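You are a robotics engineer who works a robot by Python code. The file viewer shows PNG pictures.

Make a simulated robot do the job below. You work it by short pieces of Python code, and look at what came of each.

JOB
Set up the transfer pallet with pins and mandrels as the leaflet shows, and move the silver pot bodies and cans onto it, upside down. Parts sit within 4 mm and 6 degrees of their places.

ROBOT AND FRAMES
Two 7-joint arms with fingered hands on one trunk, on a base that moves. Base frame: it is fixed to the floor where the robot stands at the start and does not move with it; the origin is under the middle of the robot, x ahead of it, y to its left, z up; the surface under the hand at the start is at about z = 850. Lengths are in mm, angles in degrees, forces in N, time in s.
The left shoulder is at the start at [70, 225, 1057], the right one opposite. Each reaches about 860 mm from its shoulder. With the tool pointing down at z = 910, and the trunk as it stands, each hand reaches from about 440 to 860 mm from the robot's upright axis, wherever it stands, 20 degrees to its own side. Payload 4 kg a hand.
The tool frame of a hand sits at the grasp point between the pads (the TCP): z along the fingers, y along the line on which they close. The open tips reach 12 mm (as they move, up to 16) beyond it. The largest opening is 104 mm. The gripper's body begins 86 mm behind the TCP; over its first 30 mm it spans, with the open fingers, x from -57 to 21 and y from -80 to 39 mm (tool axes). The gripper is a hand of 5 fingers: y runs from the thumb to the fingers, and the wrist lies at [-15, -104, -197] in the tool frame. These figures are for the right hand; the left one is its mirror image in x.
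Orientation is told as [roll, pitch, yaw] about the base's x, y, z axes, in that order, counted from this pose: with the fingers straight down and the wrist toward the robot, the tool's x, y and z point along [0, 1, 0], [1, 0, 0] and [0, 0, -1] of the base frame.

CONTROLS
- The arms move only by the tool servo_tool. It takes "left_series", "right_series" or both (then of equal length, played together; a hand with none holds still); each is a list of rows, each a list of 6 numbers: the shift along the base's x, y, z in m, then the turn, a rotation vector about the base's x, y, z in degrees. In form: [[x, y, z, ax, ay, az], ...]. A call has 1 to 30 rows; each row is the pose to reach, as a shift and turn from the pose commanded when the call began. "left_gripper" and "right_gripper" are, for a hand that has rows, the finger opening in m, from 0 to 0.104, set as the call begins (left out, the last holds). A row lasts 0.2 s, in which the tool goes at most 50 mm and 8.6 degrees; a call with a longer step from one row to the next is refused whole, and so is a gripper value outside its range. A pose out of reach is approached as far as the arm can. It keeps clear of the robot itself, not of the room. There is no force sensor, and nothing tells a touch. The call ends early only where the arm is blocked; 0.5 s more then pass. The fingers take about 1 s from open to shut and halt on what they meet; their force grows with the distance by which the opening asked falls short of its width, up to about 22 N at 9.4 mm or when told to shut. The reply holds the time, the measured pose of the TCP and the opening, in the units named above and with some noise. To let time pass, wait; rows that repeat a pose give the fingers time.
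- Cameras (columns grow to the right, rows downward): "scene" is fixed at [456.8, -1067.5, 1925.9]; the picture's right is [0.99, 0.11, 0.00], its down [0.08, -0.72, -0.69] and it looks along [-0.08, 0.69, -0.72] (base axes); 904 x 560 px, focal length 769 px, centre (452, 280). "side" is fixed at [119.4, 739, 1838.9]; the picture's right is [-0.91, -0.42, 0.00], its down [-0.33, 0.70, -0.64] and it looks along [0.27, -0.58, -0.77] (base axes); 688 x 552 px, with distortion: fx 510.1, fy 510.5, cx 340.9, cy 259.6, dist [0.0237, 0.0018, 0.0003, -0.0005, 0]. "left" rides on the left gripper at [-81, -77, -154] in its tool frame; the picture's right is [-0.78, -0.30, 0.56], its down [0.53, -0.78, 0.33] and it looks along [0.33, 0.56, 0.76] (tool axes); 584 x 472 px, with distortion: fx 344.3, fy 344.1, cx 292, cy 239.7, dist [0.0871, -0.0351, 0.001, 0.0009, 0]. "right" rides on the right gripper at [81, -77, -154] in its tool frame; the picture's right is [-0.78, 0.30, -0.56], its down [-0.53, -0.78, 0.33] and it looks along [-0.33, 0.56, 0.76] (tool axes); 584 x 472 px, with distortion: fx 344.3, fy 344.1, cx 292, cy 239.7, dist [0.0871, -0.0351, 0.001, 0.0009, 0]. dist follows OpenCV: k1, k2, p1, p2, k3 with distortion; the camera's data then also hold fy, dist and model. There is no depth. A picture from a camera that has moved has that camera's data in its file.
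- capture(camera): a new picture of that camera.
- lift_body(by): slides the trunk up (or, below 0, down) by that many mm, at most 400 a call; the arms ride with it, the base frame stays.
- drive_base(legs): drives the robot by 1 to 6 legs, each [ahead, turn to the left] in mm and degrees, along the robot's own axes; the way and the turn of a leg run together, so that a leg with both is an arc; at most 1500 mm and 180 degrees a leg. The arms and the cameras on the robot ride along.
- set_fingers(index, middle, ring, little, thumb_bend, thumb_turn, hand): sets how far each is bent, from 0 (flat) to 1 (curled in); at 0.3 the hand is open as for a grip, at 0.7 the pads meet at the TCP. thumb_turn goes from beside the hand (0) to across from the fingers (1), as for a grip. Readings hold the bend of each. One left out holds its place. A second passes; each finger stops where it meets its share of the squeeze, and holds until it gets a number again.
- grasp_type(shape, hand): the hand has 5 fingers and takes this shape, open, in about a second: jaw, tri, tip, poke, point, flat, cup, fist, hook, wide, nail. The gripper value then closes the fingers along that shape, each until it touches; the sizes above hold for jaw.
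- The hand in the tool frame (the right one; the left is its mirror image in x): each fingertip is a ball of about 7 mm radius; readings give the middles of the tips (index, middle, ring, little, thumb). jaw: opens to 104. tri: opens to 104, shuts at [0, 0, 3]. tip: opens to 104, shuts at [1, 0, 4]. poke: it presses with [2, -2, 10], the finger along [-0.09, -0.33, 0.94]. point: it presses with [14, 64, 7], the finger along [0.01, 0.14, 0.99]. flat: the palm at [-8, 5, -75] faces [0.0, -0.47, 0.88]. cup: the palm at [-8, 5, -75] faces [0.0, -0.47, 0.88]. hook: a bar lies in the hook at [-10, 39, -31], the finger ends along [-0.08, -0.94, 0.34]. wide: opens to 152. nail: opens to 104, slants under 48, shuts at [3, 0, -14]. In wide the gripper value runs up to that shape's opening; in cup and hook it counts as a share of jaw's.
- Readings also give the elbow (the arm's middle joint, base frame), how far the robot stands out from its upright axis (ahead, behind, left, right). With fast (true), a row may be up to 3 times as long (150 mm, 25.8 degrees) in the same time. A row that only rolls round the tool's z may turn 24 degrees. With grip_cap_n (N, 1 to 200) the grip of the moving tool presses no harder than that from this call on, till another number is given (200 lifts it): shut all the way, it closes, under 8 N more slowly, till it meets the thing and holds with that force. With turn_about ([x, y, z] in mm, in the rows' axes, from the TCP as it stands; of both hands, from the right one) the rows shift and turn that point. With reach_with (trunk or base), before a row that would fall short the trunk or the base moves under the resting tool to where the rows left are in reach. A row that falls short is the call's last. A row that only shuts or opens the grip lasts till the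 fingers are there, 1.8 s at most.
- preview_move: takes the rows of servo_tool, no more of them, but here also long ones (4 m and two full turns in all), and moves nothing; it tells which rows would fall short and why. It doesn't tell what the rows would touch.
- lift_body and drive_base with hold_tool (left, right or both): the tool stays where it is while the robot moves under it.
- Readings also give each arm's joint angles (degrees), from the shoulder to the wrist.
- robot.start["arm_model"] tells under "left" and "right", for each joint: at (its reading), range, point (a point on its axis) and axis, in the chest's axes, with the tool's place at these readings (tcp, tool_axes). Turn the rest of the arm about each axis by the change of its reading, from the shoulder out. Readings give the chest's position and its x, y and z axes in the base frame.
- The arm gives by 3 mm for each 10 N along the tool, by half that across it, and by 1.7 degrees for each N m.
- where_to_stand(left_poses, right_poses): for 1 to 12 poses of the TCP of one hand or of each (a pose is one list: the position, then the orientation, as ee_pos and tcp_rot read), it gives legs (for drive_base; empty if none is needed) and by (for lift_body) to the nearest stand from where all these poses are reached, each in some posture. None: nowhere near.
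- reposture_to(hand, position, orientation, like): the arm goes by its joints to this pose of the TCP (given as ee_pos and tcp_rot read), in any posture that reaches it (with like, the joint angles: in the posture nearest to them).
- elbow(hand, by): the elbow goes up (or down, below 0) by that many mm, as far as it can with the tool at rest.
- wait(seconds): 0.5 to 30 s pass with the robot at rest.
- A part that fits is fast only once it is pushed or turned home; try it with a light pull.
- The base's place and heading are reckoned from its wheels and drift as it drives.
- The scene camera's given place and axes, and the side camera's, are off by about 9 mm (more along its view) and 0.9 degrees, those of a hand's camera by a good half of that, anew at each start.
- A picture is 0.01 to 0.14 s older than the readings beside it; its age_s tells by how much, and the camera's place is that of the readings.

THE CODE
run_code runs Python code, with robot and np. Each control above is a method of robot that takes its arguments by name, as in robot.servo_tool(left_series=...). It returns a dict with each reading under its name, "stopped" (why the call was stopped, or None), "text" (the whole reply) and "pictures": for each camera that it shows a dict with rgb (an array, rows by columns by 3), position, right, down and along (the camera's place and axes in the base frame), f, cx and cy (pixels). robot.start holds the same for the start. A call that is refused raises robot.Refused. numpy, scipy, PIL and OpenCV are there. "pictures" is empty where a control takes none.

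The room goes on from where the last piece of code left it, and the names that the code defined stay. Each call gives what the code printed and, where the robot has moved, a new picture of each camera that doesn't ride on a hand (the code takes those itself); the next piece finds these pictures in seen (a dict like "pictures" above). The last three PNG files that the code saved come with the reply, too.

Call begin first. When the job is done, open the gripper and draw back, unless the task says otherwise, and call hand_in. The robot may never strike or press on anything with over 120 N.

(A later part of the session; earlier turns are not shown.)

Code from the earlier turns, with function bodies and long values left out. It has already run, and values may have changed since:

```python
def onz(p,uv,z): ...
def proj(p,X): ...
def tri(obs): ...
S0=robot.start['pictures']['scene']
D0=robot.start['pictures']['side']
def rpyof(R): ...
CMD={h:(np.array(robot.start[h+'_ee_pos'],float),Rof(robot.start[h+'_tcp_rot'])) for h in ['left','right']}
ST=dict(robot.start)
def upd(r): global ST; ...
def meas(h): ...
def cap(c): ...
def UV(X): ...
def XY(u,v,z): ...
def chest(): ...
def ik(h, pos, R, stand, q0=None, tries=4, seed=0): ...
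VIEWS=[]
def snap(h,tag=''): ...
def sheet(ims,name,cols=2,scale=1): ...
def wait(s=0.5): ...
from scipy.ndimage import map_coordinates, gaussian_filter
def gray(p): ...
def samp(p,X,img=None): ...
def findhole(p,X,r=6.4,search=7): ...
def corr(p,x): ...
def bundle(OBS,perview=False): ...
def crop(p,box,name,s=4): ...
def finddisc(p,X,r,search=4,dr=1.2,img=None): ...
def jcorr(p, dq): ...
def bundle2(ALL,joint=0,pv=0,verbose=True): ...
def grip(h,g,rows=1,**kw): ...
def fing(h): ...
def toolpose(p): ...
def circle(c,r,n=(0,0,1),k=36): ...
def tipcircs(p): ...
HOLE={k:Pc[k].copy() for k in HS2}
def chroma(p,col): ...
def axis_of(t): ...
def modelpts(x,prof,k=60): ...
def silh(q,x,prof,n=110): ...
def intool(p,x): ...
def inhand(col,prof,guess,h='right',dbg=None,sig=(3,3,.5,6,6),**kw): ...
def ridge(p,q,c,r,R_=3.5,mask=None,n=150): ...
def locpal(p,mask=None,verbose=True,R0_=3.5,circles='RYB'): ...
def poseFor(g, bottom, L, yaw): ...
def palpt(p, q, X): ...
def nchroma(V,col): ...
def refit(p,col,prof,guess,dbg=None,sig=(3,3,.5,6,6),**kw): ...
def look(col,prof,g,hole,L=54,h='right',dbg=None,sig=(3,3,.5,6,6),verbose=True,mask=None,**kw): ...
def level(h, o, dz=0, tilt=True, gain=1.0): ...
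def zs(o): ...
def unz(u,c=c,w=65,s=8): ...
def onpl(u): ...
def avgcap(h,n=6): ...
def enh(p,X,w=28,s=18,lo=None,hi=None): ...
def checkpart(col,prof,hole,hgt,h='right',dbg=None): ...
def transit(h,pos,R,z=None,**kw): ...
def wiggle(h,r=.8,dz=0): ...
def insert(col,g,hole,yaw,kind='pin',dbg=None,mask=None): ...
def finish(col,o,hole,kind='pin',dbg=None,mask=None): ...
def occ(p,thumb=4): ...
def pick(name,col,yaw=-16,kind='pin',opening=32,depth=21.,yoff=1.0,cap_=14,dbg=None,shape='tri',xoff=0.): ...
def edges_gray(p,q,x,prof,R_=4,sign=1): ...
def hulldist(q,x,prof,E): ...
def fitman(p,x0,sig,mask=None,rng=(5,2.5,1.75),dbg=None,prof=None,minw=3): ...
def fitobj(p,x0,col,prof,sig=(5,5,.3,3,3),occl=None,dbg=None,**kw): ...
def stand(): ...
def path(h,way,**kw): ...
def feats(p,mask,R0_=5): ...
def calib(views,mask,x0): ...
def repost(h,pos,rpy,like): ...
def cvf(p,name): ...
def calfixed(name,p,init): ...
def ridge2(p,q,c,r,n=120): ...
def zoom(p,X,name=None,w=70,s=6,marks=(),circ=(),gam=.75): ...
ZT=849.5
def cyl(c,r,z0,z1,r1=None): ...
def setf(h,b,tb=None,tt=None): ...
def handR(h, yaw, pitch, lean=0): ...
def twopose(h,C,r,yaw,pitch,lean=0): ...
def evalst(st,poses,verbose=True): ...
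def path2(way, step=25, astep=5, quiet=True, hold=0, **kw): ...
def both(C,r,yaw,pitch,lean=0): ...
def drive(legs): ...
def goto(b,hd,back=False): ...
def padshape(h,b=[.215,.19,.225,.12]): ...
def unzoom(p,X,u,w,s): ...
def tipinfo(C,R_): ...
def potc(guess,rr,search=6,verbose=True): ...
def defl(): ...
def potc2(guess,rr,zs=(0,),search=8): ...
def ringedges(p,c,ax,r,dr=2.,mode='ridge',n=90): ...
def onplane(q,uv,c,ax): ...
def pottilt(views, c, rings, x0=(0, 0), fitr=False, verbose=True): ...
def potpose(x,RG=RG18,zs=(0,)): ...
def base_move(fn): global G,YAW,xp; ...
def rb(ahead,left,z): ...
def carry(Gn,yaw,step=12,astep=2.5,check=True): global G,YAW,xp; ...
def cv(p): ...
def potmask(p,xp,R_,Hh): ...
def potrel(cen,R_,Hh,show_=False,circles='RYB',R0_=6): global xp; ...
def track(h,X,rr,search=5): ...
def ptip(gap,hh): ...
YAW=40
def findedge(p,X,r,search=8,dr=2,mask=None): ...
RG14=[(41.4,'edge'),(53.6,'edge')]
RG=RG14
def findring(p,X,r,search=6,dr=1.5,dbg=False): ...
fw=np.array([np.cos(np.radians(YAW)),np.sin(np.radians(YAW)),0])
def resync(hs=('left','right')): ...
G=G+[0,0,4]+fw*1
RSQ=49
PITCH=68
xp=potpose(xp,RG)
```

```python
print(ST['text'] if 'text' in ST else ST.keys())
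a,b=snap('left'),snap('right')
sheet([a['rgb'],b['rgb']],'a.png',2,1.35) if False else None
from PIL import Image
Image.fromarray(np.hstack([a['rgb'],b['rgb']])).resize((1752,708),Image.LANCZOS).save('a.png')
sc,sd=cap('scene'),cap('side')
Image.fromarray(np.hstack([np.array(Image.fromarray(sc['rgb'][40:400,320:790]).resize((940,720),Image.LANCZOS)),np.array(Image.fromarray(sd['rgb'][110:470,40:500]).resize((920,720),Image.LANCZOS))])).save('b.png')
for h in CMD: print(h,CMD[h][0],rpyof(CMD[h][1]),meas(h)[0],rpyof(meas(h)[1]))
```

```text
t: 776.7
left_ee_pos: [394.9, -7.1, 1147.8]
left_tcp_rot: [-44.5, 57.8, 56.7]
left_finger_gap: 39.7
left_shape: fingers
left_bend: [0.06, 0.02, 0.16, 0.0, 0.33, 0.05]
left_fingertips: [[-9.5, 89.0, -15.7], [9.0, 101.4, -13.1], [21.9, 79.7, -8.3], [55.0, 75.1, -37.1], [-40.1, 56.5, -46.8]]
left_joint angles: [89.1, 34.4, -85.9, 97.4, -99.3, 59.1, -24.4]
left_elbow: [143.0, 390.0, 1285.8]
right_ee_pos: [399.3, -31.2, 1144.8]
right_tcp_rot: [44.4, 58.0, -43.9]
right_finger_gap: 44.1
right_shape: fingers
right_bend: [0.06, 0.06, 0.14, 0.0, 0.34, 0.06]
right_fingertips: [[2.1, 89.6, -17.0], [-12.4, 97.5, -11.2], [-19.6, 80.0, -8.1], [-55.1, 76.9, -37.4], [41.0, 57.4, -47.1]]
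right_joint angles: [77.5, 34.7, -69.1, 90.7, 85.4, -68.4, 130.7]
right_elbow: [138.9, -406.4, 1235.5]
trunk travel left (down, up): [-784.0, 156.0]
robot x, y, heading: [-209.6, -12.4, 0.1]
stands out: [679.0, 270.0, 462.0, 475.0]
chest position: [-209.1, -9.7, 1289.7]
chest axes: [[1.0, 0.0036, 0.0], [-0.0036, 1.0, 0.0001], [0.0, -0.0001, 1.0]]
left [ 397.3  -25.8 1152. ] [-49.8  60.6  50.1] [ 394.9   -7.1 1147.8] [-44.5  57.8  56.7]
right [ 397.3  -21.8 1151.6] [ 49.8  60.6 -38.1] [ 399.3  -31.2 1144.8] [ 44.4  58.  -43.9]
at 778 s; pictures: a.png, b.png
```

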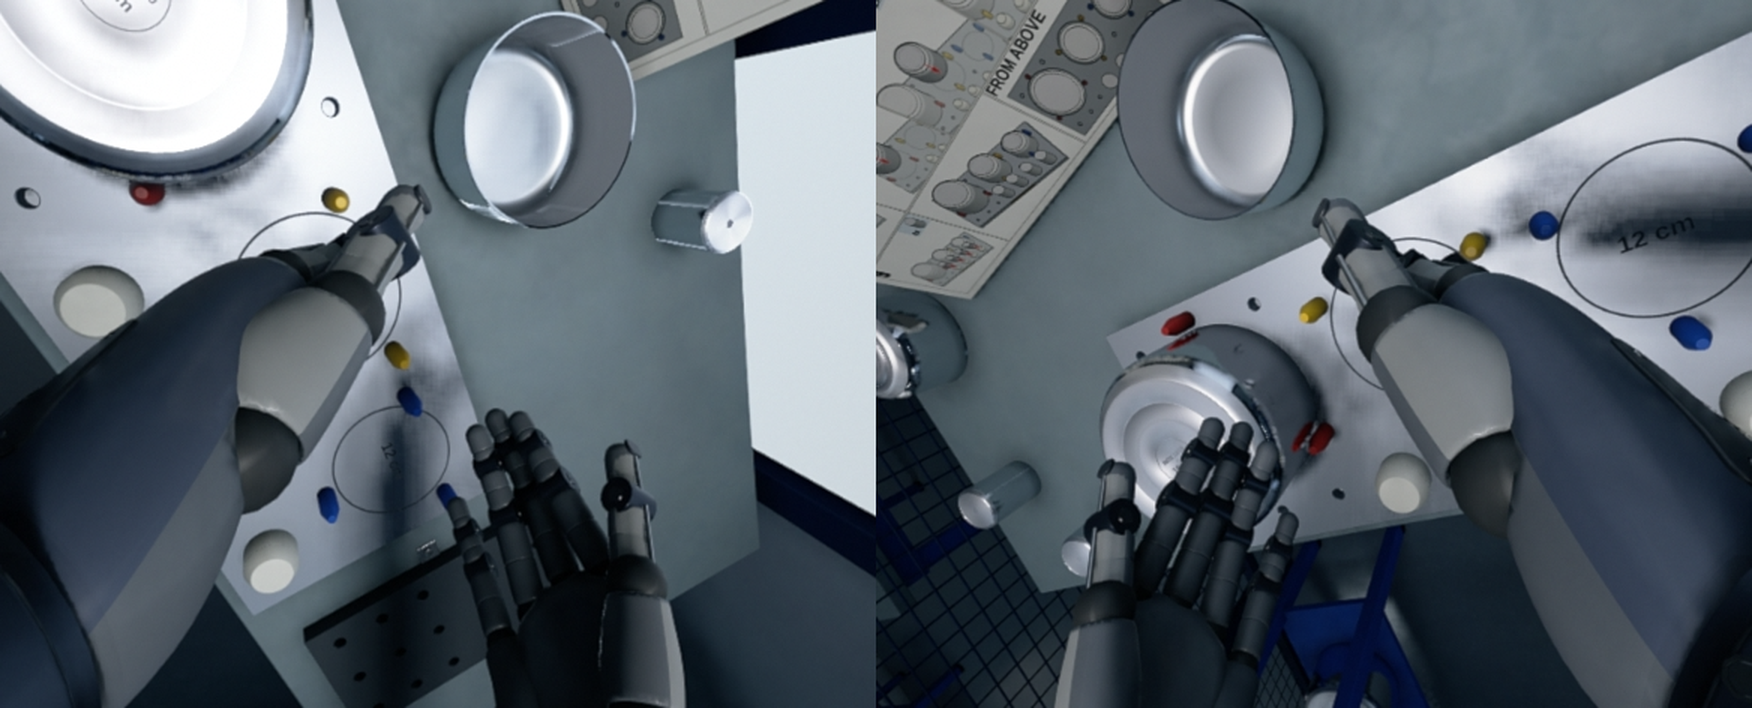

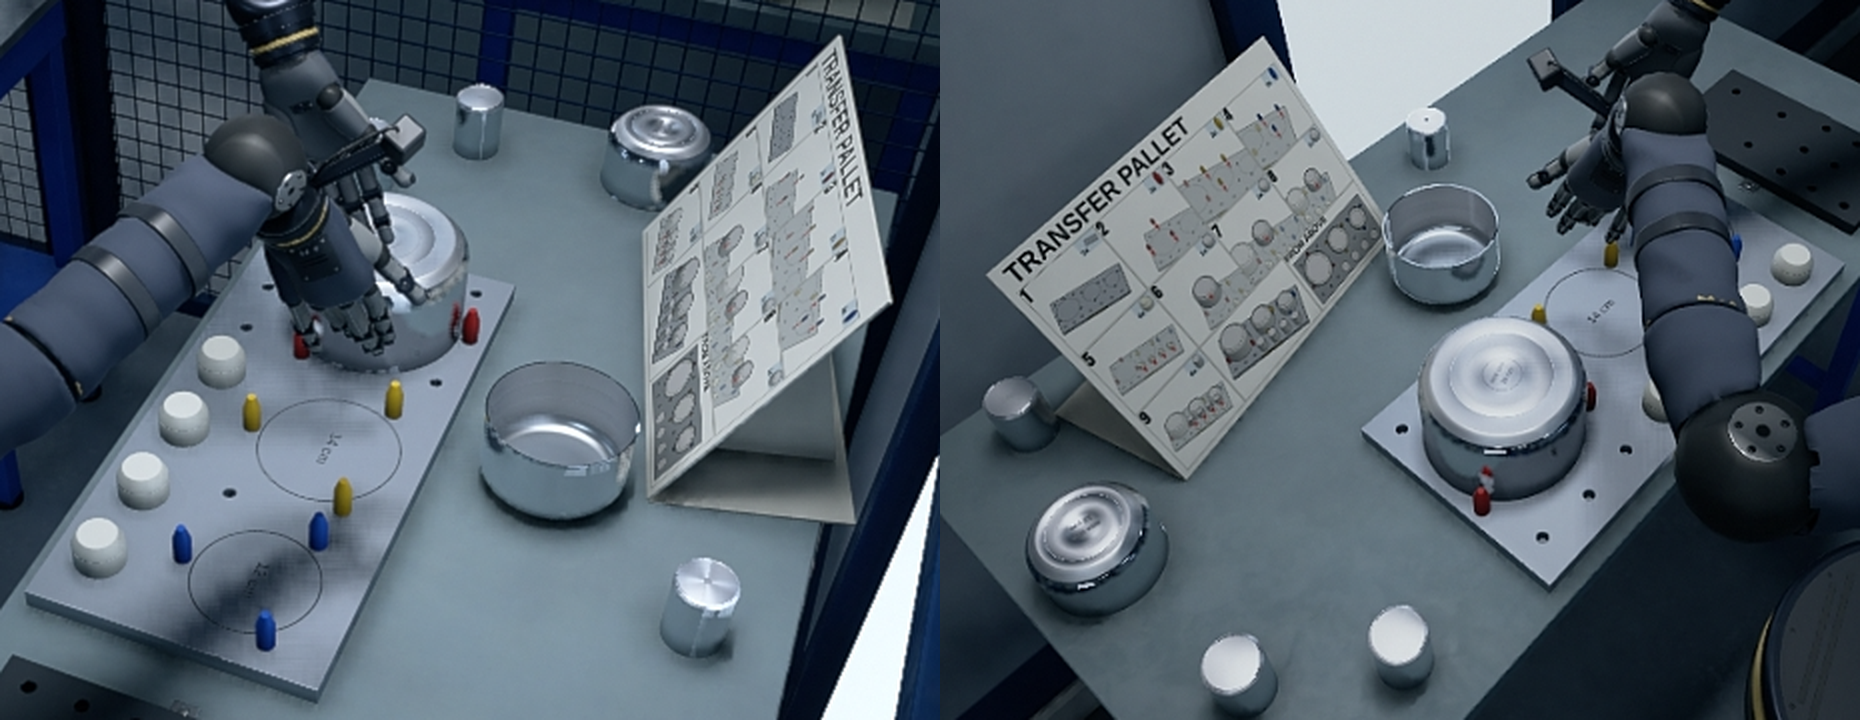

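```python
wait(1);defl()
for r_ in (56,70,95):
    r=path2([both(G,r_,YAW,PITCH,8)],step=8,tol=36);wait(.5);print(r_);defl()
print(r['text'][:600])
sc,sd=cap('scene'),cap('side')
def pair(p0,p1,box,s): 
    x0,y0,x1,y1=box;return np.hstack([np.array(Image.fromarray(p['rgb'][y0:y1,x0:x1]).resize((int((x1-x0)*s),int((y1-y0)*s)),Image.LANCZOS)) for p in (p0,p1)])
Image.fromarray(pair(S0,sc,(480,40,800,400),2.6)).save('a.png')
Image.fromarray(pair(D0,sd,(20,110,360,450),2.6)).save('b.png')
```

```text
left dP(fw,lat,z) [ 2.5 19.1 -5.2] dR [3.99, -0.19, 2.03] tips [[-9.5, 89.0, -15.7], [9.0, 101.4, -13.1], [21.9, 79.7, -8.3]]
   right dP(fw,lat,z) [  3.5 -12.   -5.2] dR [-3.95, 0.21, -1.37] tips [[2.1, 89.6, -17.0], [-12.4, 97.5, -11.2], [-19.6, 80.0, -8.1]]
56
   left dP(fw,lat,z) [ 3.4 19.4 -4. ] dR [4.01, -0.11, 2.18] tips [[-9.5, 89.0, -15.7], [9.0, 101.4, -13.1], [21.9, 79.7, -8.3]]
   right dP(fw,lat,z) [  2.8 -11.8  -5.9] dR [-3.93, 0.36, -1.38] tips [[2.1, 89.6, -17.0], [-12.4, 97.5, -11.2], [-19.6, 80.0, -8.1]]
70
   left dP(fw,lat,z) [ 2.9 20.5 -4.9] dR [3.99, -0.04, 2.0] tips [[-9.5, 89.0, -15.7], [9.0, 101.4, -13.1], [21.9, 79.7, -8.3]]
   right dP(fw,lat,z) [  1.6 -11.4  -6. ] dR [-3.97, 0.22, -1.32] tips [[2.1, 89.6, -17.0], [-12.4, 97.5, -11.2], [-19.6, 80.0, -8.1]]
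95
   left dP(fw,lat,z) [ 1.9 19.9 -4.5] dR [3.99, -0.09, 2.1] tips [[-9.5, 89.0, -15.7], [9.0, 101.4, -13.1], [21.9, 79.7, -8.3]]
   right dP(fw,lat,z) [  2.2 -10.8  -5.8] dR [-3.95, 0.36, -1.43] tips [[2.1, 89.6, -17.0], [-12.4, 97.5, -11.2], [-19.6, 80.0, -8.1]]
t: 782.4
left_ee_pos: [390.2, 39.9, 1148.6]
left_tcp_rot: [-44.6, 57.9, 56.6]
left_finger_gap: 39.7
left_shape: fingers
left_bend: [0.06, 0.02, 0.15, 0.0, 0.33, 0.05]
left_fingertips: [[-9.5, 89.0, -15.7], [9.0, 101.4, -13.1], [21.9, 79.7, -8.3], [55.0, 75.1, -37.1], [-40.1, 56.5, -46.8]]
left_joint angles: [88.2, 41.4, -84.8, 100.5, -96.9, 59.1, -29.1]
left_elbow: [119.9, 419.4, 1284.2]
right_ee_pos: [404.2, -78.1, 1146.4]
right_tcp_rot: [44.4, 58.1, -43.9]
right_finger_gap: 44.1
right_shape: fingers
right_bend: [0.06, 0.06, 0.14, 0.0, 0.34, 0.06]
right_fingertips: [[2.1, 89.6, -17.0], [-12.4
at 783 s; pictures: scene, side, a.png, b.png
```

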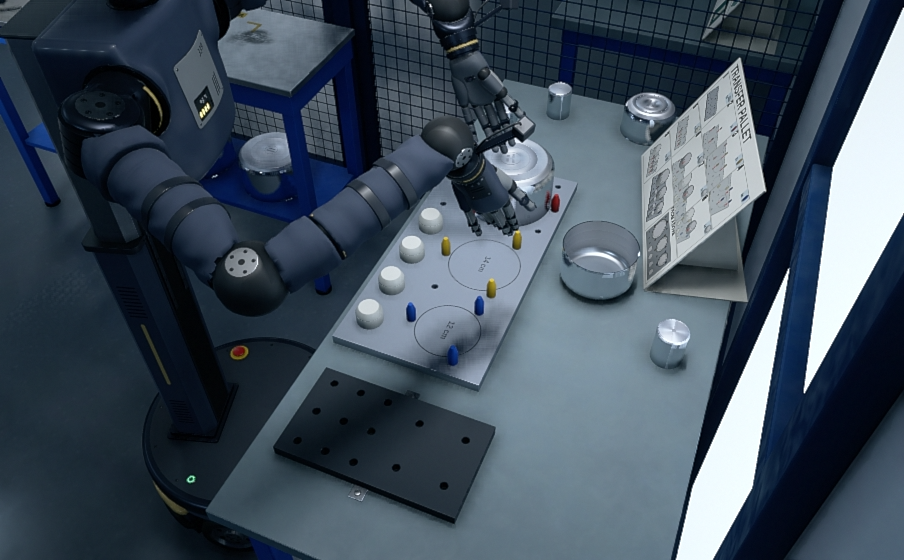

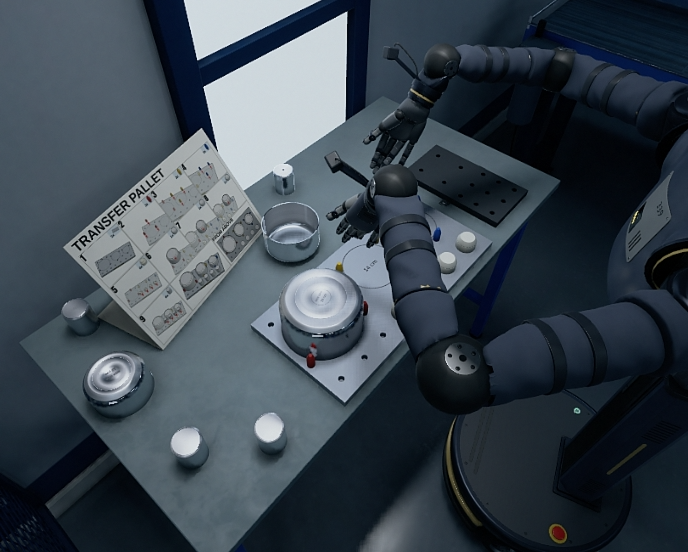

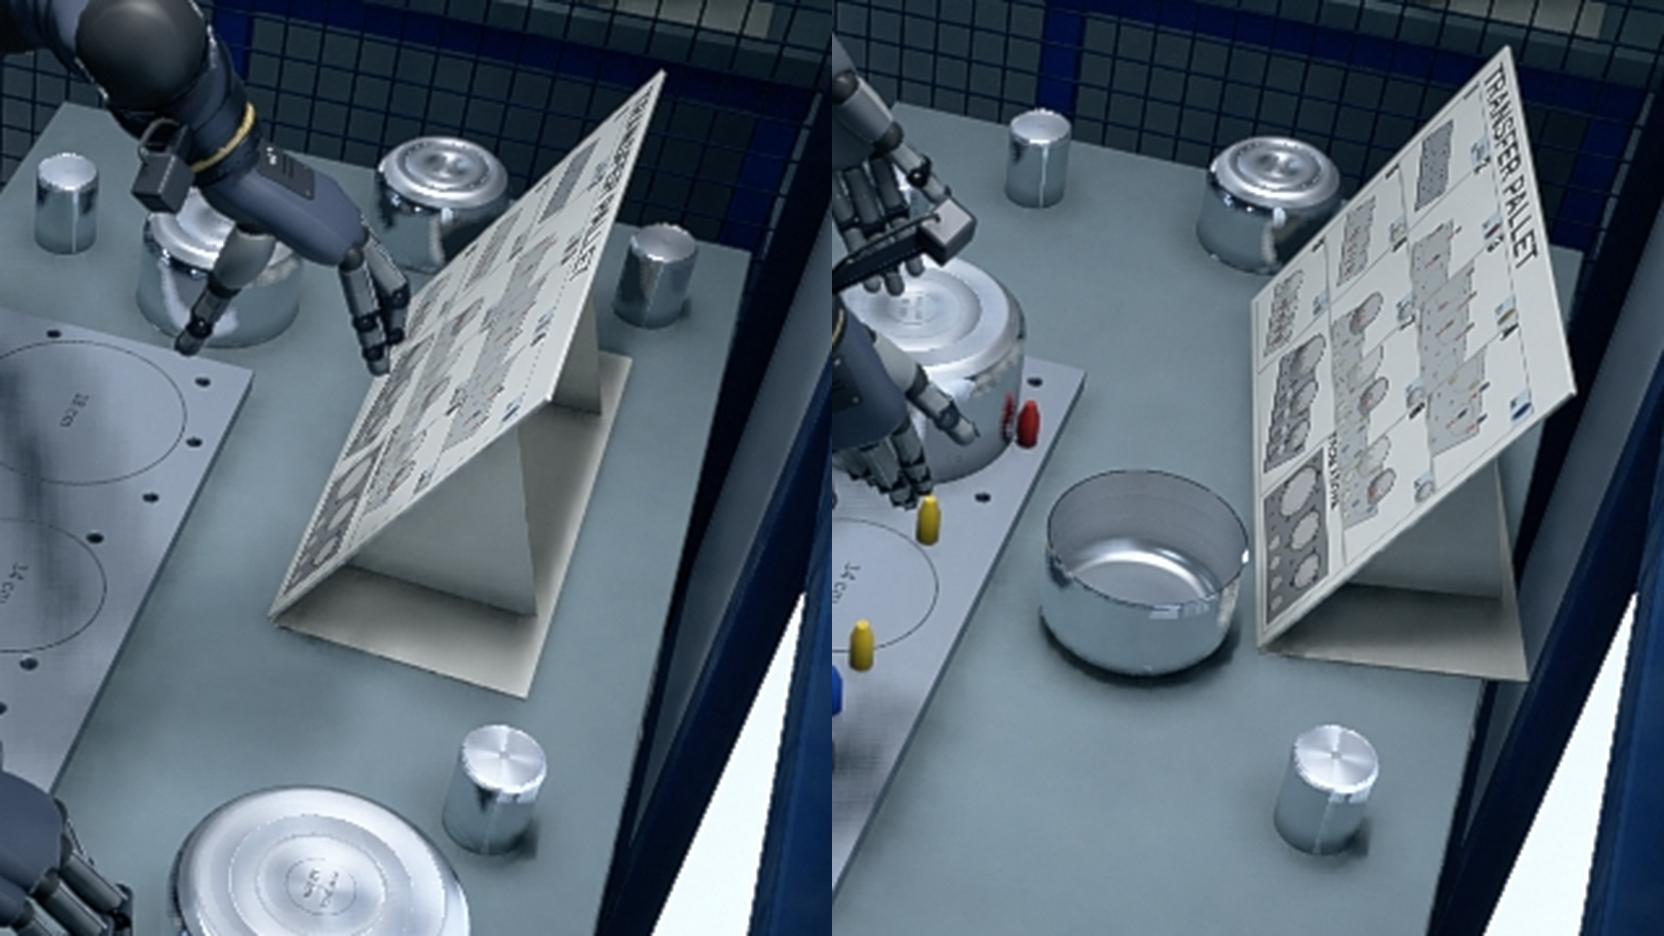

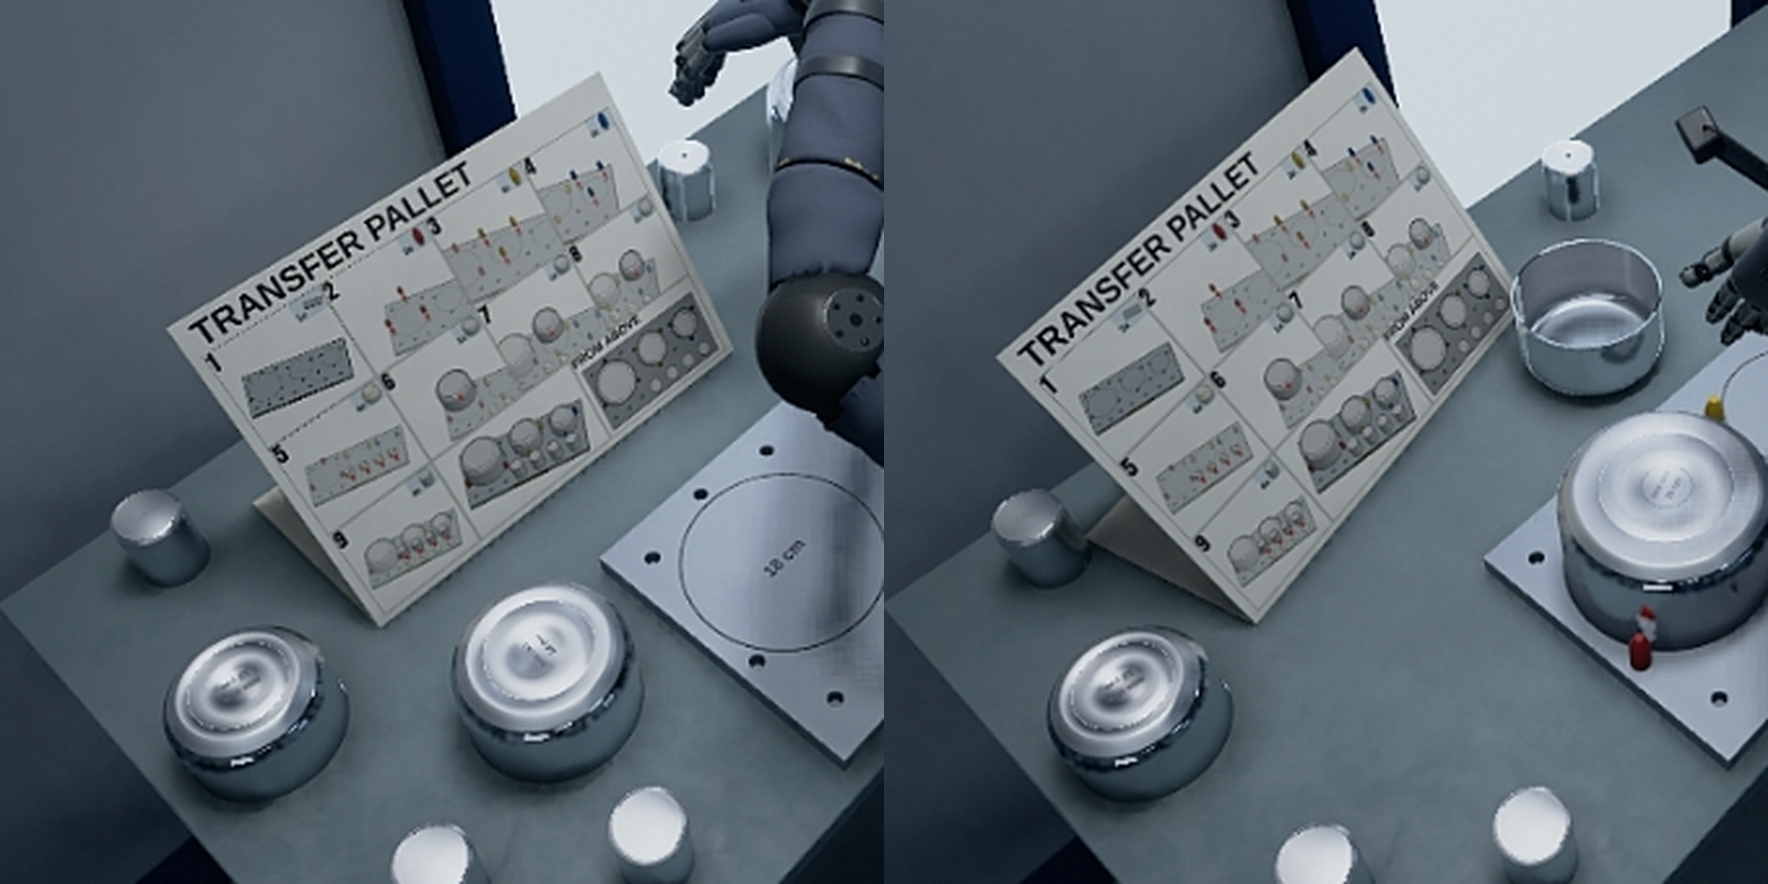

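```python
def resync(hs=('left','right'),rot=False):
    for h in hs:
        p=cap(h);p['hand']=h;P,Rt=toolpose(p);CMD[h]=(P,Rt if rot else CMD[h][1])
resync(rot=True)
for h in ('left','right'): upd(robot.grasp_type(shape='flat',hand=h))
G=np.array([440.,40,1085]);YAW=3;PITCH=65
path2([both(G,150,YAW,PITCH,8)],step=25,tol=20);wait(.5);defl()
a,b=snap('left'),snap('right');sc,sd=cap('scene'),cap('side')
# leaflet corners (top-left, top-right, bottom-left, bottom-right), picked in the 2.6x crops
def px(x,y,box,off=0): return np.array([(x-off)/2.6+box[0]-.3,y/2.6+box[1]-.3])
bs,bd=(480,40),(20,110)
L0={'TL':tri([(cv(S0),px(663,70,bs)),(cv(D0),px(166,328,bd))]),'TR':tri([(cv(S0),px(550,401,bs)),(cv(D0),px(599,72,bd))]),'BR':tri([(cv(S0),px(270,615,bs)),(cv(D0),px(733,350,bd))])}
L1={'TL':tri([(cv(sc),px(1507,45,bs,832)),(cv(sd),px(996,357,bd,884))]),'TR':tri([(cv(sc),px(1573,393,bs,832)),(cv(sd),px(1356,47,bd,884))]),'BL':tri([(cv(sc),px(1251,302,bs,832)),(cv(sd),px(1256,624,bd,884))])}
for k in L0: print('was',k,UV(L0[k][0]),L0[k][1])
for k in L1: print('now',k,UV(L1[k][0]),L1[k][1])
print('was BL',UV(onz(cv(D0),px(380,626,bd),ZT+5)),'now BR',UV(onz(cv(sc),px(1258,646,bs,832),ZT+5)),'rear right was/now',UV(onz(cv(S0),px(526,697,bs),ZT+2)),UV(onz(cv(sc),px(1528,680,bs,832),ZT+2)))
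Pr=tri([(cv(sc),np.array([601.5,246.])),(cv(sd),np.array([291.,221.]))]);print(Pr,UV(Pr[0]))
Image.fromarray(np.hstack([a['rgb'],b['rgb']])).resize((1752,708),Image.LANCZOS).save('a.png')
```

```text
left dP(fw,lat,z) [-0.2  0.1  0.5] dR [0.15, -0.04, -0.21] tips [[-12.9, 96.0, -23.9], [12.0, 106.0, -20.4], [32.9, 97.6, -24.2]]
   right dP(fw,lat,z) [-0.1 -1.3  1.8] dR [0.03, -0.17, 0.3] tips [[11.5, 93.5, -20.7], [-11.7, 106.3, -19.2], [-33.7, 97.0, -23.1]]
was TL [ 717.2  562.9 1113.5] [array([-0.2,  0.1]), array([-0.2, -0.1])]
was TR [ 708.9  143.3 1110.9] [array([-1. ,  0.5]), array([-0.6, -0.4])]
was BR [557.8 149.5 854.1] [array([-0.6,  0.2]), array([-0.4, -0.2])]
now TL [ 720.4  603.6 1113.6] [array([-0.1,  0. ]), array([-0.1, -0. ])]
now TR [ 818.7  195.1 1112.3] [array([-0.4,  0.2]), array([-0.3, -0.2])]
now BL [574.7 569.3 851.9] [array([ 0.1, -0.1]), array([0.1, 0.1])]
was BL [566.8 566.6 854.5] now BR [672.6 162.4 854.5] rear right was/now [749.5 142.9 851.5] [859.1 205.3 851.5]
(array([600.8,  -4.5, 933.5]), [array([-0.9,  0.3]), array([-0.6, -0.3])]) [579.3 159.2 933.5]
at 787 s; pictures: scene, side, a.png
```

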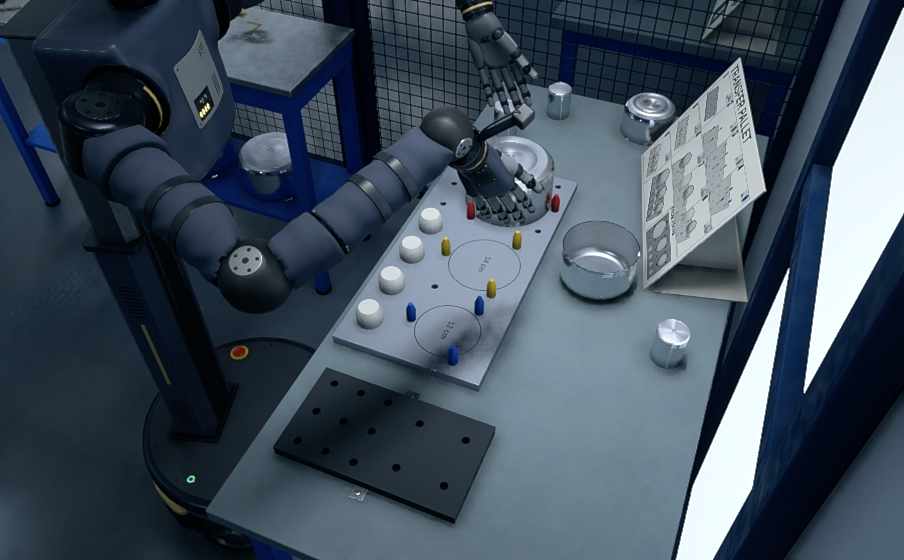

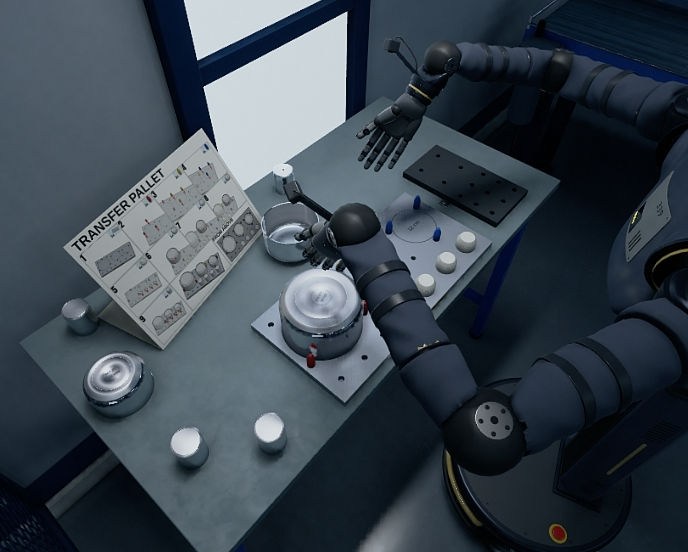

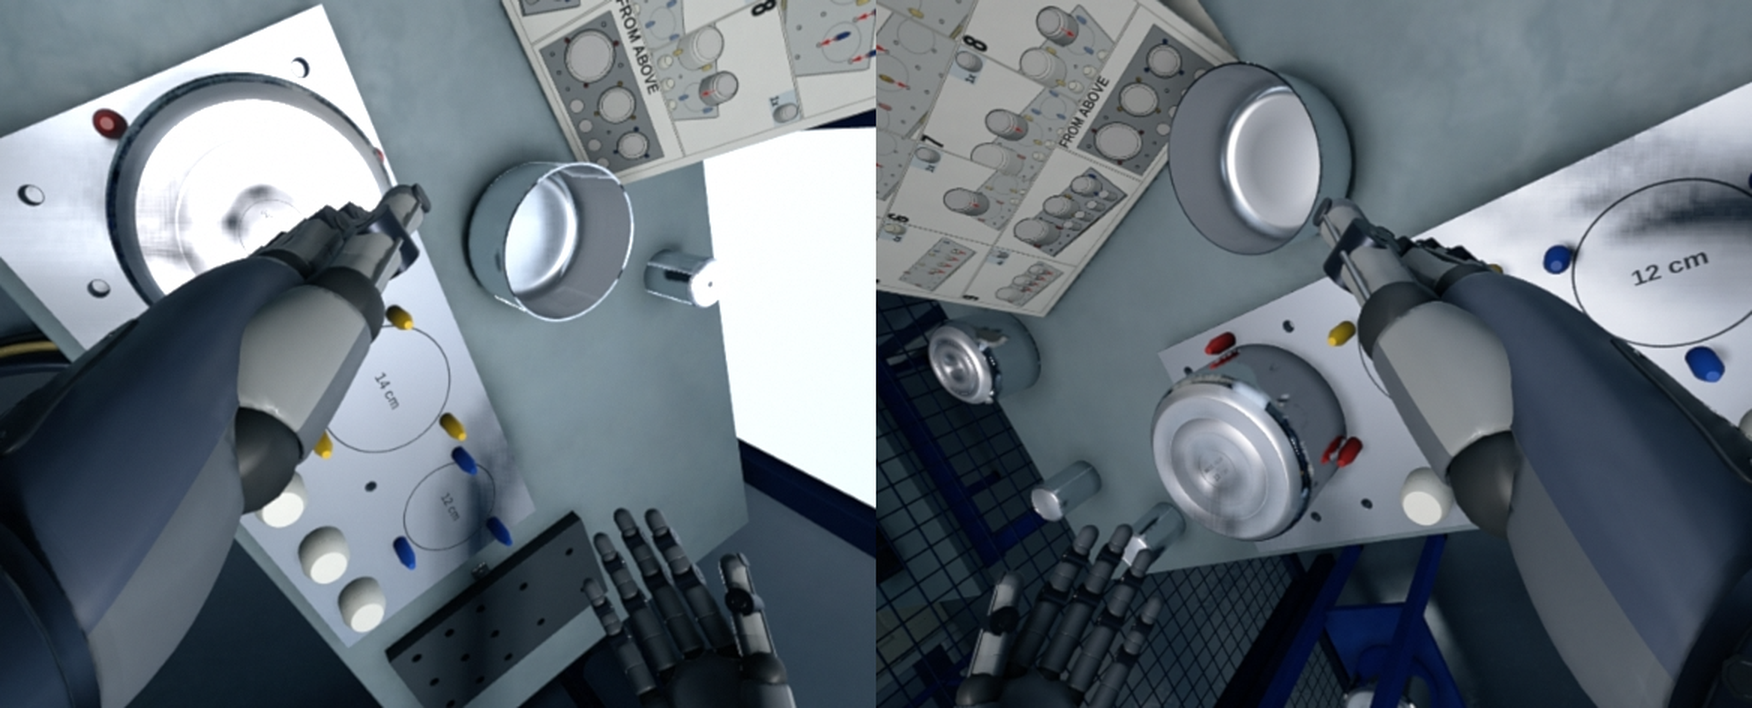

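```python
TY=-15.8
def stUV(u,v,hd,z): X=XY(u,v,0);return (X[0],X[1],hd,z)
print('pallet pts',{k:np.round(UV(HOLE[k])[:2]).tolist() for k in HOLE},UV(np.r_[stand()[:2],0]))
CAMT={'right':np.array([81,-77,-154.]),'left':np.array([-81,-77,-154.])};WRT={'right':np.array([-15,-104,-197.]),'left':np.array([15,-104,-197.])}
for pitch in (20,25,30,35,70,105,115,125):
    P,R=twopose('right',[0,0,0],0,0,pitch,8);T=P+np.array(ST['right_fingertips'])@R.T
    print(pitch,'tips fw',np.round(T[:,0]),'z',np.round(T[:,2]),'lat',np.round(T[:,1]),'cam',np.round(P+R@CAMT['right']),'wrist',np.round(P+R@WRT['right']))
F=XY(580,-100,ZT)
for st in [stUV(-30,-60,TY,1290),stUV(-30,-60,TY,1400),stUV(-10,-80,TY,1400)]:
    print(np.round(st));evalst(st,[(F+[0,0,45],60,TY,115),(F+[0,0,90],55,TY,70),(F+[0,0,70],55,TY,25),(F+[0,0,70],55,TY,123),(F+[0,0,48],55,TY,33)])
```

```text
pallet pts {'R1': [451.0, 301.0], 'R2': [300.0, 389.0], 'R3': [299.0, 215.0], 'Y1': [415.0, 167.0], 'Y2': [414.0, 26.0], 'Y3': [293.0, 97.0], 'B1': [408.0, -22.0], 'B2': [408.0, -145.0], 'B3': [301.0, -83.0], 'M1': [234.0, 158.0], 'M2': [234.0, 68.0], 'M3': [233.0, -22.0], 'M4': [233.0, -112.0], 'd1': [436.0, 376.0], 'd2': [440.0, 226.0], 'd3': [308.0, 7.0], 'd4': [231.0, 373.0], 'd5': [226.0, 303.0], 'd6': [230.0, 233.0]} [-198.3  -69.     0. ]
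20 tips fw [ -2.   2. -15. -45. -33.] z [ 24.  -3. -20. -32.  65.] lat [ -1.  -4.  -5. -11. -14.] cam [-172.  -68.  159.] wrist [-242. -100.   83.]
25 tips fw [  0.   2. -17. -47. -27.] z [ 24.  -3. -18. -28.  68.] lat [ -1.  -4.  -5. -11. -14.] cam [-157.  -68.  174.] wrist [-234. -100.  103.]
30 tips fw [  2.   1. -18. -50. -21.] z [ 24.  -3. -17. -24.  70.] lat [ -1.  -4.  -5. -11. -14.] cam [-141.  -68.  187.] wrist [-224. -100.  123.]
35 tips fw [  4.   1. -20. -52. -15.] z [ 23.  -3. -15. -19.  71.] lat [ -1.  -4.  -5. -11. -14.] cam [-125.  -68.  198.] wrist [-212. -100.  143.]
70 tips fw [ 17.  -1. -25. -53.  29.] z [17. -3. -1. 14. 67.] lat [ -1.  -4.  -5. -11. -14.] cam [ 12. -68. 234.] wrist [ -92. -100.  239.]
105 tips fw [ 23.  -2. -21. -36.  62.] z [ 4. -2. 13. 42. 38.] lat [ -1.  -4.  -5. -11. -14.] cam [144. -68. 185.] wrist [  61. -100.  248.]
115 tips fw [ 24.  -3. -18. -28.  68.] z [-0. -2. 17. 47. 27.] lat [ -1.  -4.  -5. -11. -14.] cam [174. -68. 157.] wrist [ 103. -100.  234.]
125 tips fw [ 23.  -3. -15. -19.  71.] z [-4. -1. 20. 52. 15.] lat [ -1.  -4.  -5. -11. -14.] cam [198. -68. 125.] wrist [ 143. -100.  212.]
[ -45.  -50.  -16. 1290.]
    left [ 580. -100.  894.] 28.6 5 [ 77.  -9. -86.   7. -67.  89. -70.]
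    left [ 580. -100.  940.] 0.0 48 [  76.   25.  -89.   91. -110.   55.  -26.]
    left [ 580. -100.  920.] 5.2 0 [  -6.  -23.   -7.  104. -164.   42. -121.]
    left [ 580. -100.  920.] 50.8 5 [ 78.  -9. -91.   7. -59.  93. -65.]
    left [ 580. -100.  898.] 15.8 0 [  -2.  -23.   -5.  102. -164.   49. -118.]
    right [ 580. -100.  894.] 19.8 5 [ 76.  -2. -73.   7.  99. -94. 104.]
    right [ 580. -100.  940.] 0.0 35 [ 54.  32. -56.  96.  62. -72. 137.]
    right [ 580. -100.  920.] 0.0 34 [  1.  14. -24. 110.  12. -37. 103.]
    right [ 580. -100.  920.] 42.0 5 [ 77.  -2. -63.   7.  92. -99. 109.]
    right [ 580. -100.  898.] 0.0 36 [  5.  14. -24. 108.  16. -46. 104.]
[ -45.  -50.  -16. 1400.]
    left [ 580. -100.  894.] 52.4 5 [ 67.  -8. -86.   7. -70.  77. -73.]
    left [ 580. -100.  940.] 0.0 45 [  64.   22.  -89.   81. -118.   46.  -31.]
    left [ 580. -100.  920.] 0.1 6 [  -4.  -11.  -14.   85. -158.   21. -115.]
    left [ 580. -100.  920.] 72.5 5 [  66.  -11.  -13.    7. -141.   86.  -70.]
    left [ 580. -100.  898.] 0.1 0 [  -1.  -12.  -13.   85. -164.   30. -107.]
    right [ 580. -100.  894.] 43.6 5 [ 67.  -2. -72.   7.  96. -82. 101.]
    right [ 580. -100.  940.] 0.1 41 [ 46.  30. -62.  86.  57. -58. 131.]
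    right [ 580. -100.  920.] 0.0 34 [ -1.  11. -25.  90.  18. -18.  92.]
    right [ 580. -100.  920.] 63.8 5 [ 67.  -2. -55.   7.  81. -89. 105.]
    right [ 580. -100.  898.] 0.0 35 [  3.  12. -26.  90.  19. -26.  97.]
[ -31.  -74.  -16. 1400.]
    left [ 580. -100.  894.] 36.4 5 [ 67.  -7. -85.   7. -70.  80. -75.]
    left [ 580. -100.  940.] 0.0 43 [  62.   27.  -88.   87. -121.   48.  -29.]
    left [ 580. -100.  920.] 0.1 9 [  -7.   -8.  -14.   90. -155.   22. -116.]
    left [ 580. -100.  920.] 56.5 5 [  66.   -9.  -26.    7. -128.   89.  -71.]
    left [ 580. -100.  898.] 0.1 0 [  -4.   -6.  -16.   90. -164.   30. -102.]
    right [ 580. -100.  894.] 31.9 5 [ 66.  -4. -72.   7.  96. -83. 102.]
    right [ 580. -100.  940.] 0.1 39 [ 41.  27. -56.  90.  51. -63. 133.]
    right [ 580. -100.  920.] 0.0 32 [ -4.   9. -26.  93.  11. -18.  96.]
    right [ 580. -100.  920.] 52.0 5 [ 66.  -5. -45.   7.  72. -90. 106.]
    right [ 580. -100.  898.] 0.0 33 [ -0.  10. -27.  92.  13. -27. 101.]
at 787 s; pictures: none, as the robot has not moved
```

```python
import time
def sweep(reach,cz,lean,lat=0,pitches=(70,85,100,110,120,110,100,85,70,55,40,30,20,10),zf=lambda p:ZT+65,yaw=0):
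    st=(0,0,0,cz);out={}
    for h in ('left','right'):
        q=np.array(ST[h+'_joint angles']);res={}
        for p in pitches:
            P,R=twopose(h,[reach,lat,zf(p)],55,yaw,p,lean);e,m,q=ik(h,P,R,st,q0=q,tries=1);res[p]=(e,m,q)
        out[h]=res
    return out
t0=time.time()
for reach in (460,520,570):
  for cz in (1200,1300,1400):
    for lean in (8,30):
        o=sweep(reach,cz,lean)
        print(reach,cz,lean,' '.join('%d:%s'%(p,'/'.join(('%d'%o[h][p][1] if o[h][p][0]<1.5 else 'X') for h in o)) for p in (120,110,100,70,40,30,20,10)))
    if time.time()-t0>100: break
print(time.time()-t0)
```

```text
460 1200 8 120:36/29 110:42/26 100:43/23 70:14/14 40:0/0 30:0/1 20:5/5 10:11/11
460 1200 30 120:46/33 110:49/36 100:41/38 70:19/19 40:9/9 30:10/10 20:12/12 10:17/17
460 1300 8 120:39/35 110:46/32 100:47/27 70:21/21 40:3/13 30:9/16 20:21/22 10:29/29
460 1300 30 120:47/39 110:53/45 100:48/48 70:28/28 40:23/23 30:25/25 20:29/29 10:35/35
460 1400 8 120:40/35 110:49/41 100:56/37 70:27/32 40:11/30 30:22/35 20:38/41 10:38/51
460 1400 30 120:45/37 110:53/44 100:61/50 70:42/42 40:41/41 30:18/45 20:X/39 10:X/33
520 1200 8 120:29/24 110:38/34 100:45/31 70:27/21 40:7/10 30:2/10 20:6/12 10:17/17
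520 1200 30 120:39/32 110:46/39 100:53/43 70:31/32 40:19/20 30:19/20 20:21/21 10:25/25
520 1300 8 120:32/27 110:41/37 100:49/36 70:32/32 40:6/22 30:9/24 20:19/28 10:33/35
520 1300 30 120:39/31 110:48/39 100:55/46 70:40/40 40:32/32 30:34/34 20:37/37 10:42/41
520 1400 8 120:22/22 110:42/39 100:49/46 70:38/43 40:12/38 30:21/40 20:37/40 10:41/47
520 1400 30 120:29/28 110:46/38 100:55/45 70:54/54 40:42/49 30:20/44 20:0/37 10:X/32
570 1200 8 120:18/14 110:32/28 100:42/38 70:38/27 40:12/19 30:5/18 20:7/20 10:17/24
570 1200 30 120:31/24 110:40/32 100:48/40 70:43/43 40:29/29 30:28/29 20:30/30 10:33/33
570 1300 8 120:X/X 110:36/31 100:46/41 70:43/38 40:9/30 30:10/31 20:19/35 10:33/39
570 1300 30 120:25/22 110:41/33 100:50/41 70:51/51 40:41/41 30:42/42 20:25/45 10:2/39
570 1400 8 120:X/X 110:21/21 100:41/40 70:48/47 40:14/39 30:22/39 20:37/40 10:47/46
570 1400 30 120:X/X 110:19/19 100:45/40 70:59/50 40:40/46 30:20/41 20:0/36 10:X/31
18.23615598678589
at 787 s; pictures: none, as the robot has not moved
```

```python
for lat_ in (-100,-60,0):
    o=sweep(525,1330,18,lat=lat_);print(lat_,' '.join('%d:%s'%(p,'/'.join(('%d'%o[h][p][1] if o[h][p][0]<1.5 else 'X') for h in o)) for p in (120,110,100,70,40,30,20,10)))
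o=sweep(525,1330,18,lat=160,pitches=(70,));print(o)
LEAN=18;PITCH=70;G=rb(490,0,1075);YAW=0
path2([both(G,120,YAW,PITCH,LEAN)],step=25,tol=20)
base_move(lambda:robot.lift_body(by=40))
s0=stand();tgt=XY(55,0,0)[:2];dv=tgt-np.array(s0[:2]);hd=np.degrees(np.arctan2(dv[1],dv[0]))
legs=[[0,float(hd-s0[2])],[float(np.linalg.norm(dv)),0],[0,float(TY-hd)]];print(legs)
base_move(lambda:robot.drive_base(legs=legs));resync(rot=True)
print(UV(np.r_[stand()[:2],0]),ST['left_joint angles'],ST['right_joint angles'])
```

```text
-100 120:29/22 110:38/33 100:44/41 70:43/40 40:12/31 30:16/34 20:26/38 10:39/45
-60 120:35/25 110:43/35 100:49/44 70:40/39 40:19/30 30:22/32 20:32/37 10:44/39
0 120:34/28 110:45/38 100:53/47 70:38/39 40:30/30 30:32/32 20:37/37 10:44/44
{'left': {70: (np.float64(0.0), 43, array([ 38.1,  62.9, -58.7, 101.1, -77. ,  43.9, -83. ]))}, 'right': {70: (np.float64(0.1), 34, array([ 35.4,  14. , -55.4,  95.8,  47.7, -58.7, 138.2]))}}
stopped None (-209.6, -12.4, 0.1, 1330.0) G [ 280.4  -11.5 1116.1] yaw 0.0
[[0, -0.662069469727035], [262.53462210125326, 0], [0, -15.237930530272966]]
stopped None (51.0, -14.6, -16.2, 1329.9) G [ 521.5 -151.3 1116. ] yaw -16.3
[53.  -0.2  0. ] [81.0, 63.9, -78.3, 123.6, -80.5, 49.7, -42.7] [65.3, 63.0, -60.1, 124.2, 95.3, -56.8, 137.8]
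at 795 s; pictures: scene, side
```

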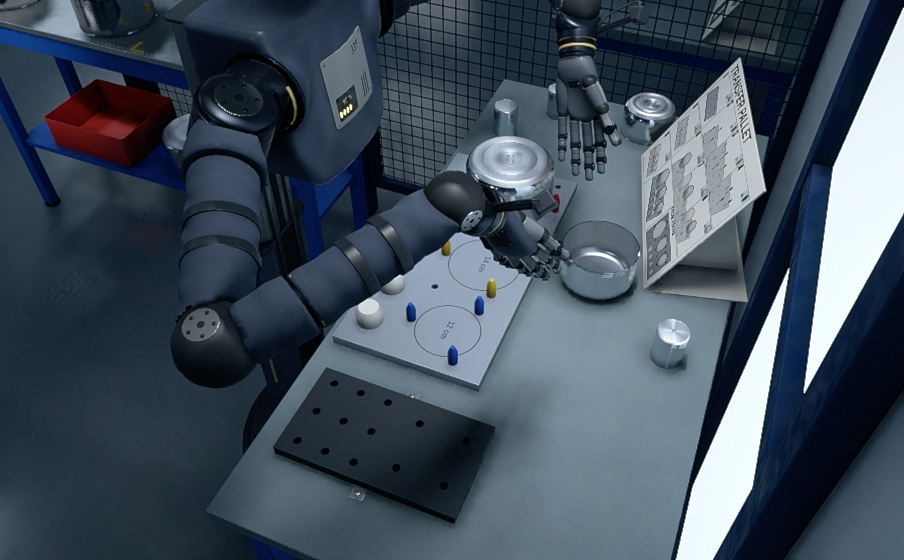

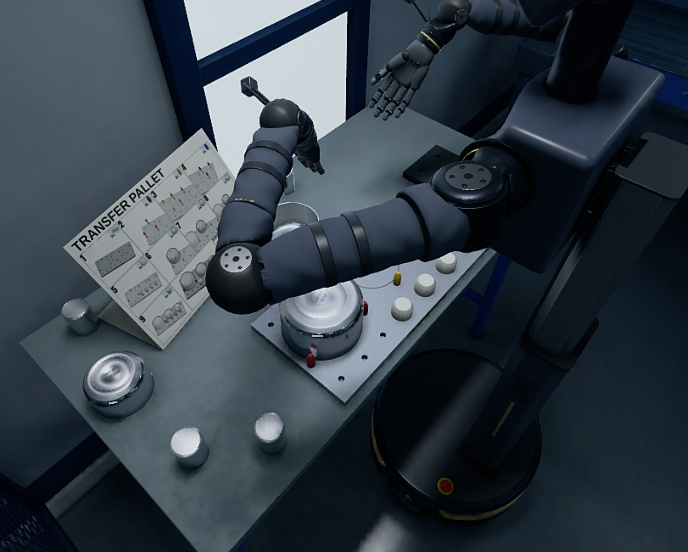

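```python
def basis(ax):
    ax=np.array(ax,float);ax/=np.linalg.norm(ax);e1=np.cross(ax,[0,0,1.]) if abs(ax[2])<.9 else np.cross([0,1.,0],ax);e1/=np.linalg.norm(e1);return e1,np.cross(ax,e1),ax
def findcirc(p,X,ax,r,search=8,dr=1.5,sig=1.6):
    e1,e2,ax=basis(ax);q=cv(p);a=np.linspace(0,2*np.pi,120,endpoint=False);dirs=np.c_[np.cos(a),np.sin(a)]
    s=3;W=search+r+dr+5;gx,gy=np.meshgrid(np.arange(-W,W,1/s),np.arange(-W,W,1/s))
    P=np.nan_to_num(samp(q,X+gx[...,None]*e1+gy[...,None]*e2,gray(p)))
    Gx=gaussian_filter(P,sig,order=(0,1))*s;Gy=gaussian_filter(P,sig,order=(1,0))*s
    Jxx,Jyy,Jxy=[gaussian_filter(v,2) for v in (Gx*Gx,Gy*Gy,Gx*Gy)]
    def sc(cx,cy,rr):
        co=[(np.asarray(cy)[...,None]+dirs[:,1]*rr+W)*s,(np.asarray(cx)[...,None]+dirs[:,0]*rr+W)*s]
        xx,yy,xy=[map_coordinates(J,co,order=1) for J in (Jxx,Jyy,Jxy)];c,s_=dirs.T
        rad=np.sqrt(np.clip(xx*c*c+yy*s_*s_+2*xy*c*s_,0,None));tan=np.sqrt(np.clip(xx*s_*s_+yy*c*c-2*xy*c*s_,0,None))
        return np.tanh(np.clip(rad-1.5*tan,0,None)/10).mean(-1)
    cs=np.arange(-search,search+.1,.75);cx,cy=np.meshgrid(cs,cs);best=(-1,)
    for rr in np.arange(r-dr,r+dr+.01,.75):
        S=sc(cx,cy,rr);i=np.unravel_index(S.argmax(),S.shape)
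        if S.max()>best[0]: best=(S.max(),cx[i],cy[i],rr)
    from scipy.optimize import minimize
    o=minimize(lambda t:-sc(t[0],t[1],t[2]),best[1:],method='Nelder-Mead',options=dict(initial_simplex=np.array(best[1:])+np.r_[np.zeros((1,3)),np.eye(3)*.4]))
    c=X+o.x[0]*e1+o.x[1]*e2;return dict(X=c,uv=proj(q,c),r=o.x[2],score=-o.fun)
def circ2(X,ax,r,search=9,dr=2.5,views=None):
    vs=views or [snap('left'),snap('right')]
    for it in range(2):
        ds=[findcirc(v,X,ax,r,search if it==0 else 2,dr) for v in vs];X,e=tri([(cv(v),d['uv']) for v,d in zip(vs,ds)])
    print('  circle',X,'UV',UV(X),'r',[round(d['r'],1) for d in ds],'score',[round(d['score'],2) for d in ds],'res',e[0]);return X,vs
def potwire(rim,ax,R_=70,Hh=85):
    ax=np.array(ax,float);return [circle(rim,R_,ax,48),circle(rim+ax*(Hh-16),R_,ax,24),circle(rim+ax*Hh,R_*.592,ax,24)]
def look4(X,circ=(),w=170):
    vs=VIEWS[-2:];sheet([zoom(v,X,w=w,s=400/w,circ=circ) for v in vs]+[zoom(cap('scene'),X,w=100,s=4,circ=circ),zoom(cap('side'),X,w=80,s=5,circ=circ)],'a.png')
YAW=TY;RIM=XY(579,159,934.5);G=RIM+[0,0,55]
path2([both(G*[1,1,0]+[0,0,1090],105,YAW,PITCH,LEAN),both(G,105,YAW,PITCH,LEAN)],step=25,tol=20);wait(.5);defl()
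RIM,vs=circ2(RIM,[0,0,1],69.5)
look4(RIM,potwire(RIM,[0,0,-1]))
print(ST['left_joint angles'],ST['right_joint angles'])
```

```text
left dP(fw,lat,z) [ 1.  -0.7  0.4] dR [-0.1, 0.05, 0.06] tips [[-12.9, 96.0, -23.9], [12.0, 106.0, -20.4], [32.9, 97.6, -24.2]]
   right dP(fw,lat,z) [ 0.6  0.7 -0.5] dR [-0.17, -0.04, -0.11] tips [[11.5, 93.5, -20.7], [-9.6, 106.7, -18.4], [-33.7, 97.0, -23.1]]
  circle [599.5  -8.  934.8] UV [579.  155.5 934.8] r [np.float64(69.8), np.float64(70.1)] score [np.float64(0.59), np.float64(0.54)] res [-0.1  0.2]
[63.4, 74.1, -79.8, 103.5, -59.8, 45.8, -89.0] [59.3, 30.6, -74.9, 107.0, 62.8, -49.2, 154.1]
at 799 s; pictures: scene, side, a.png
```

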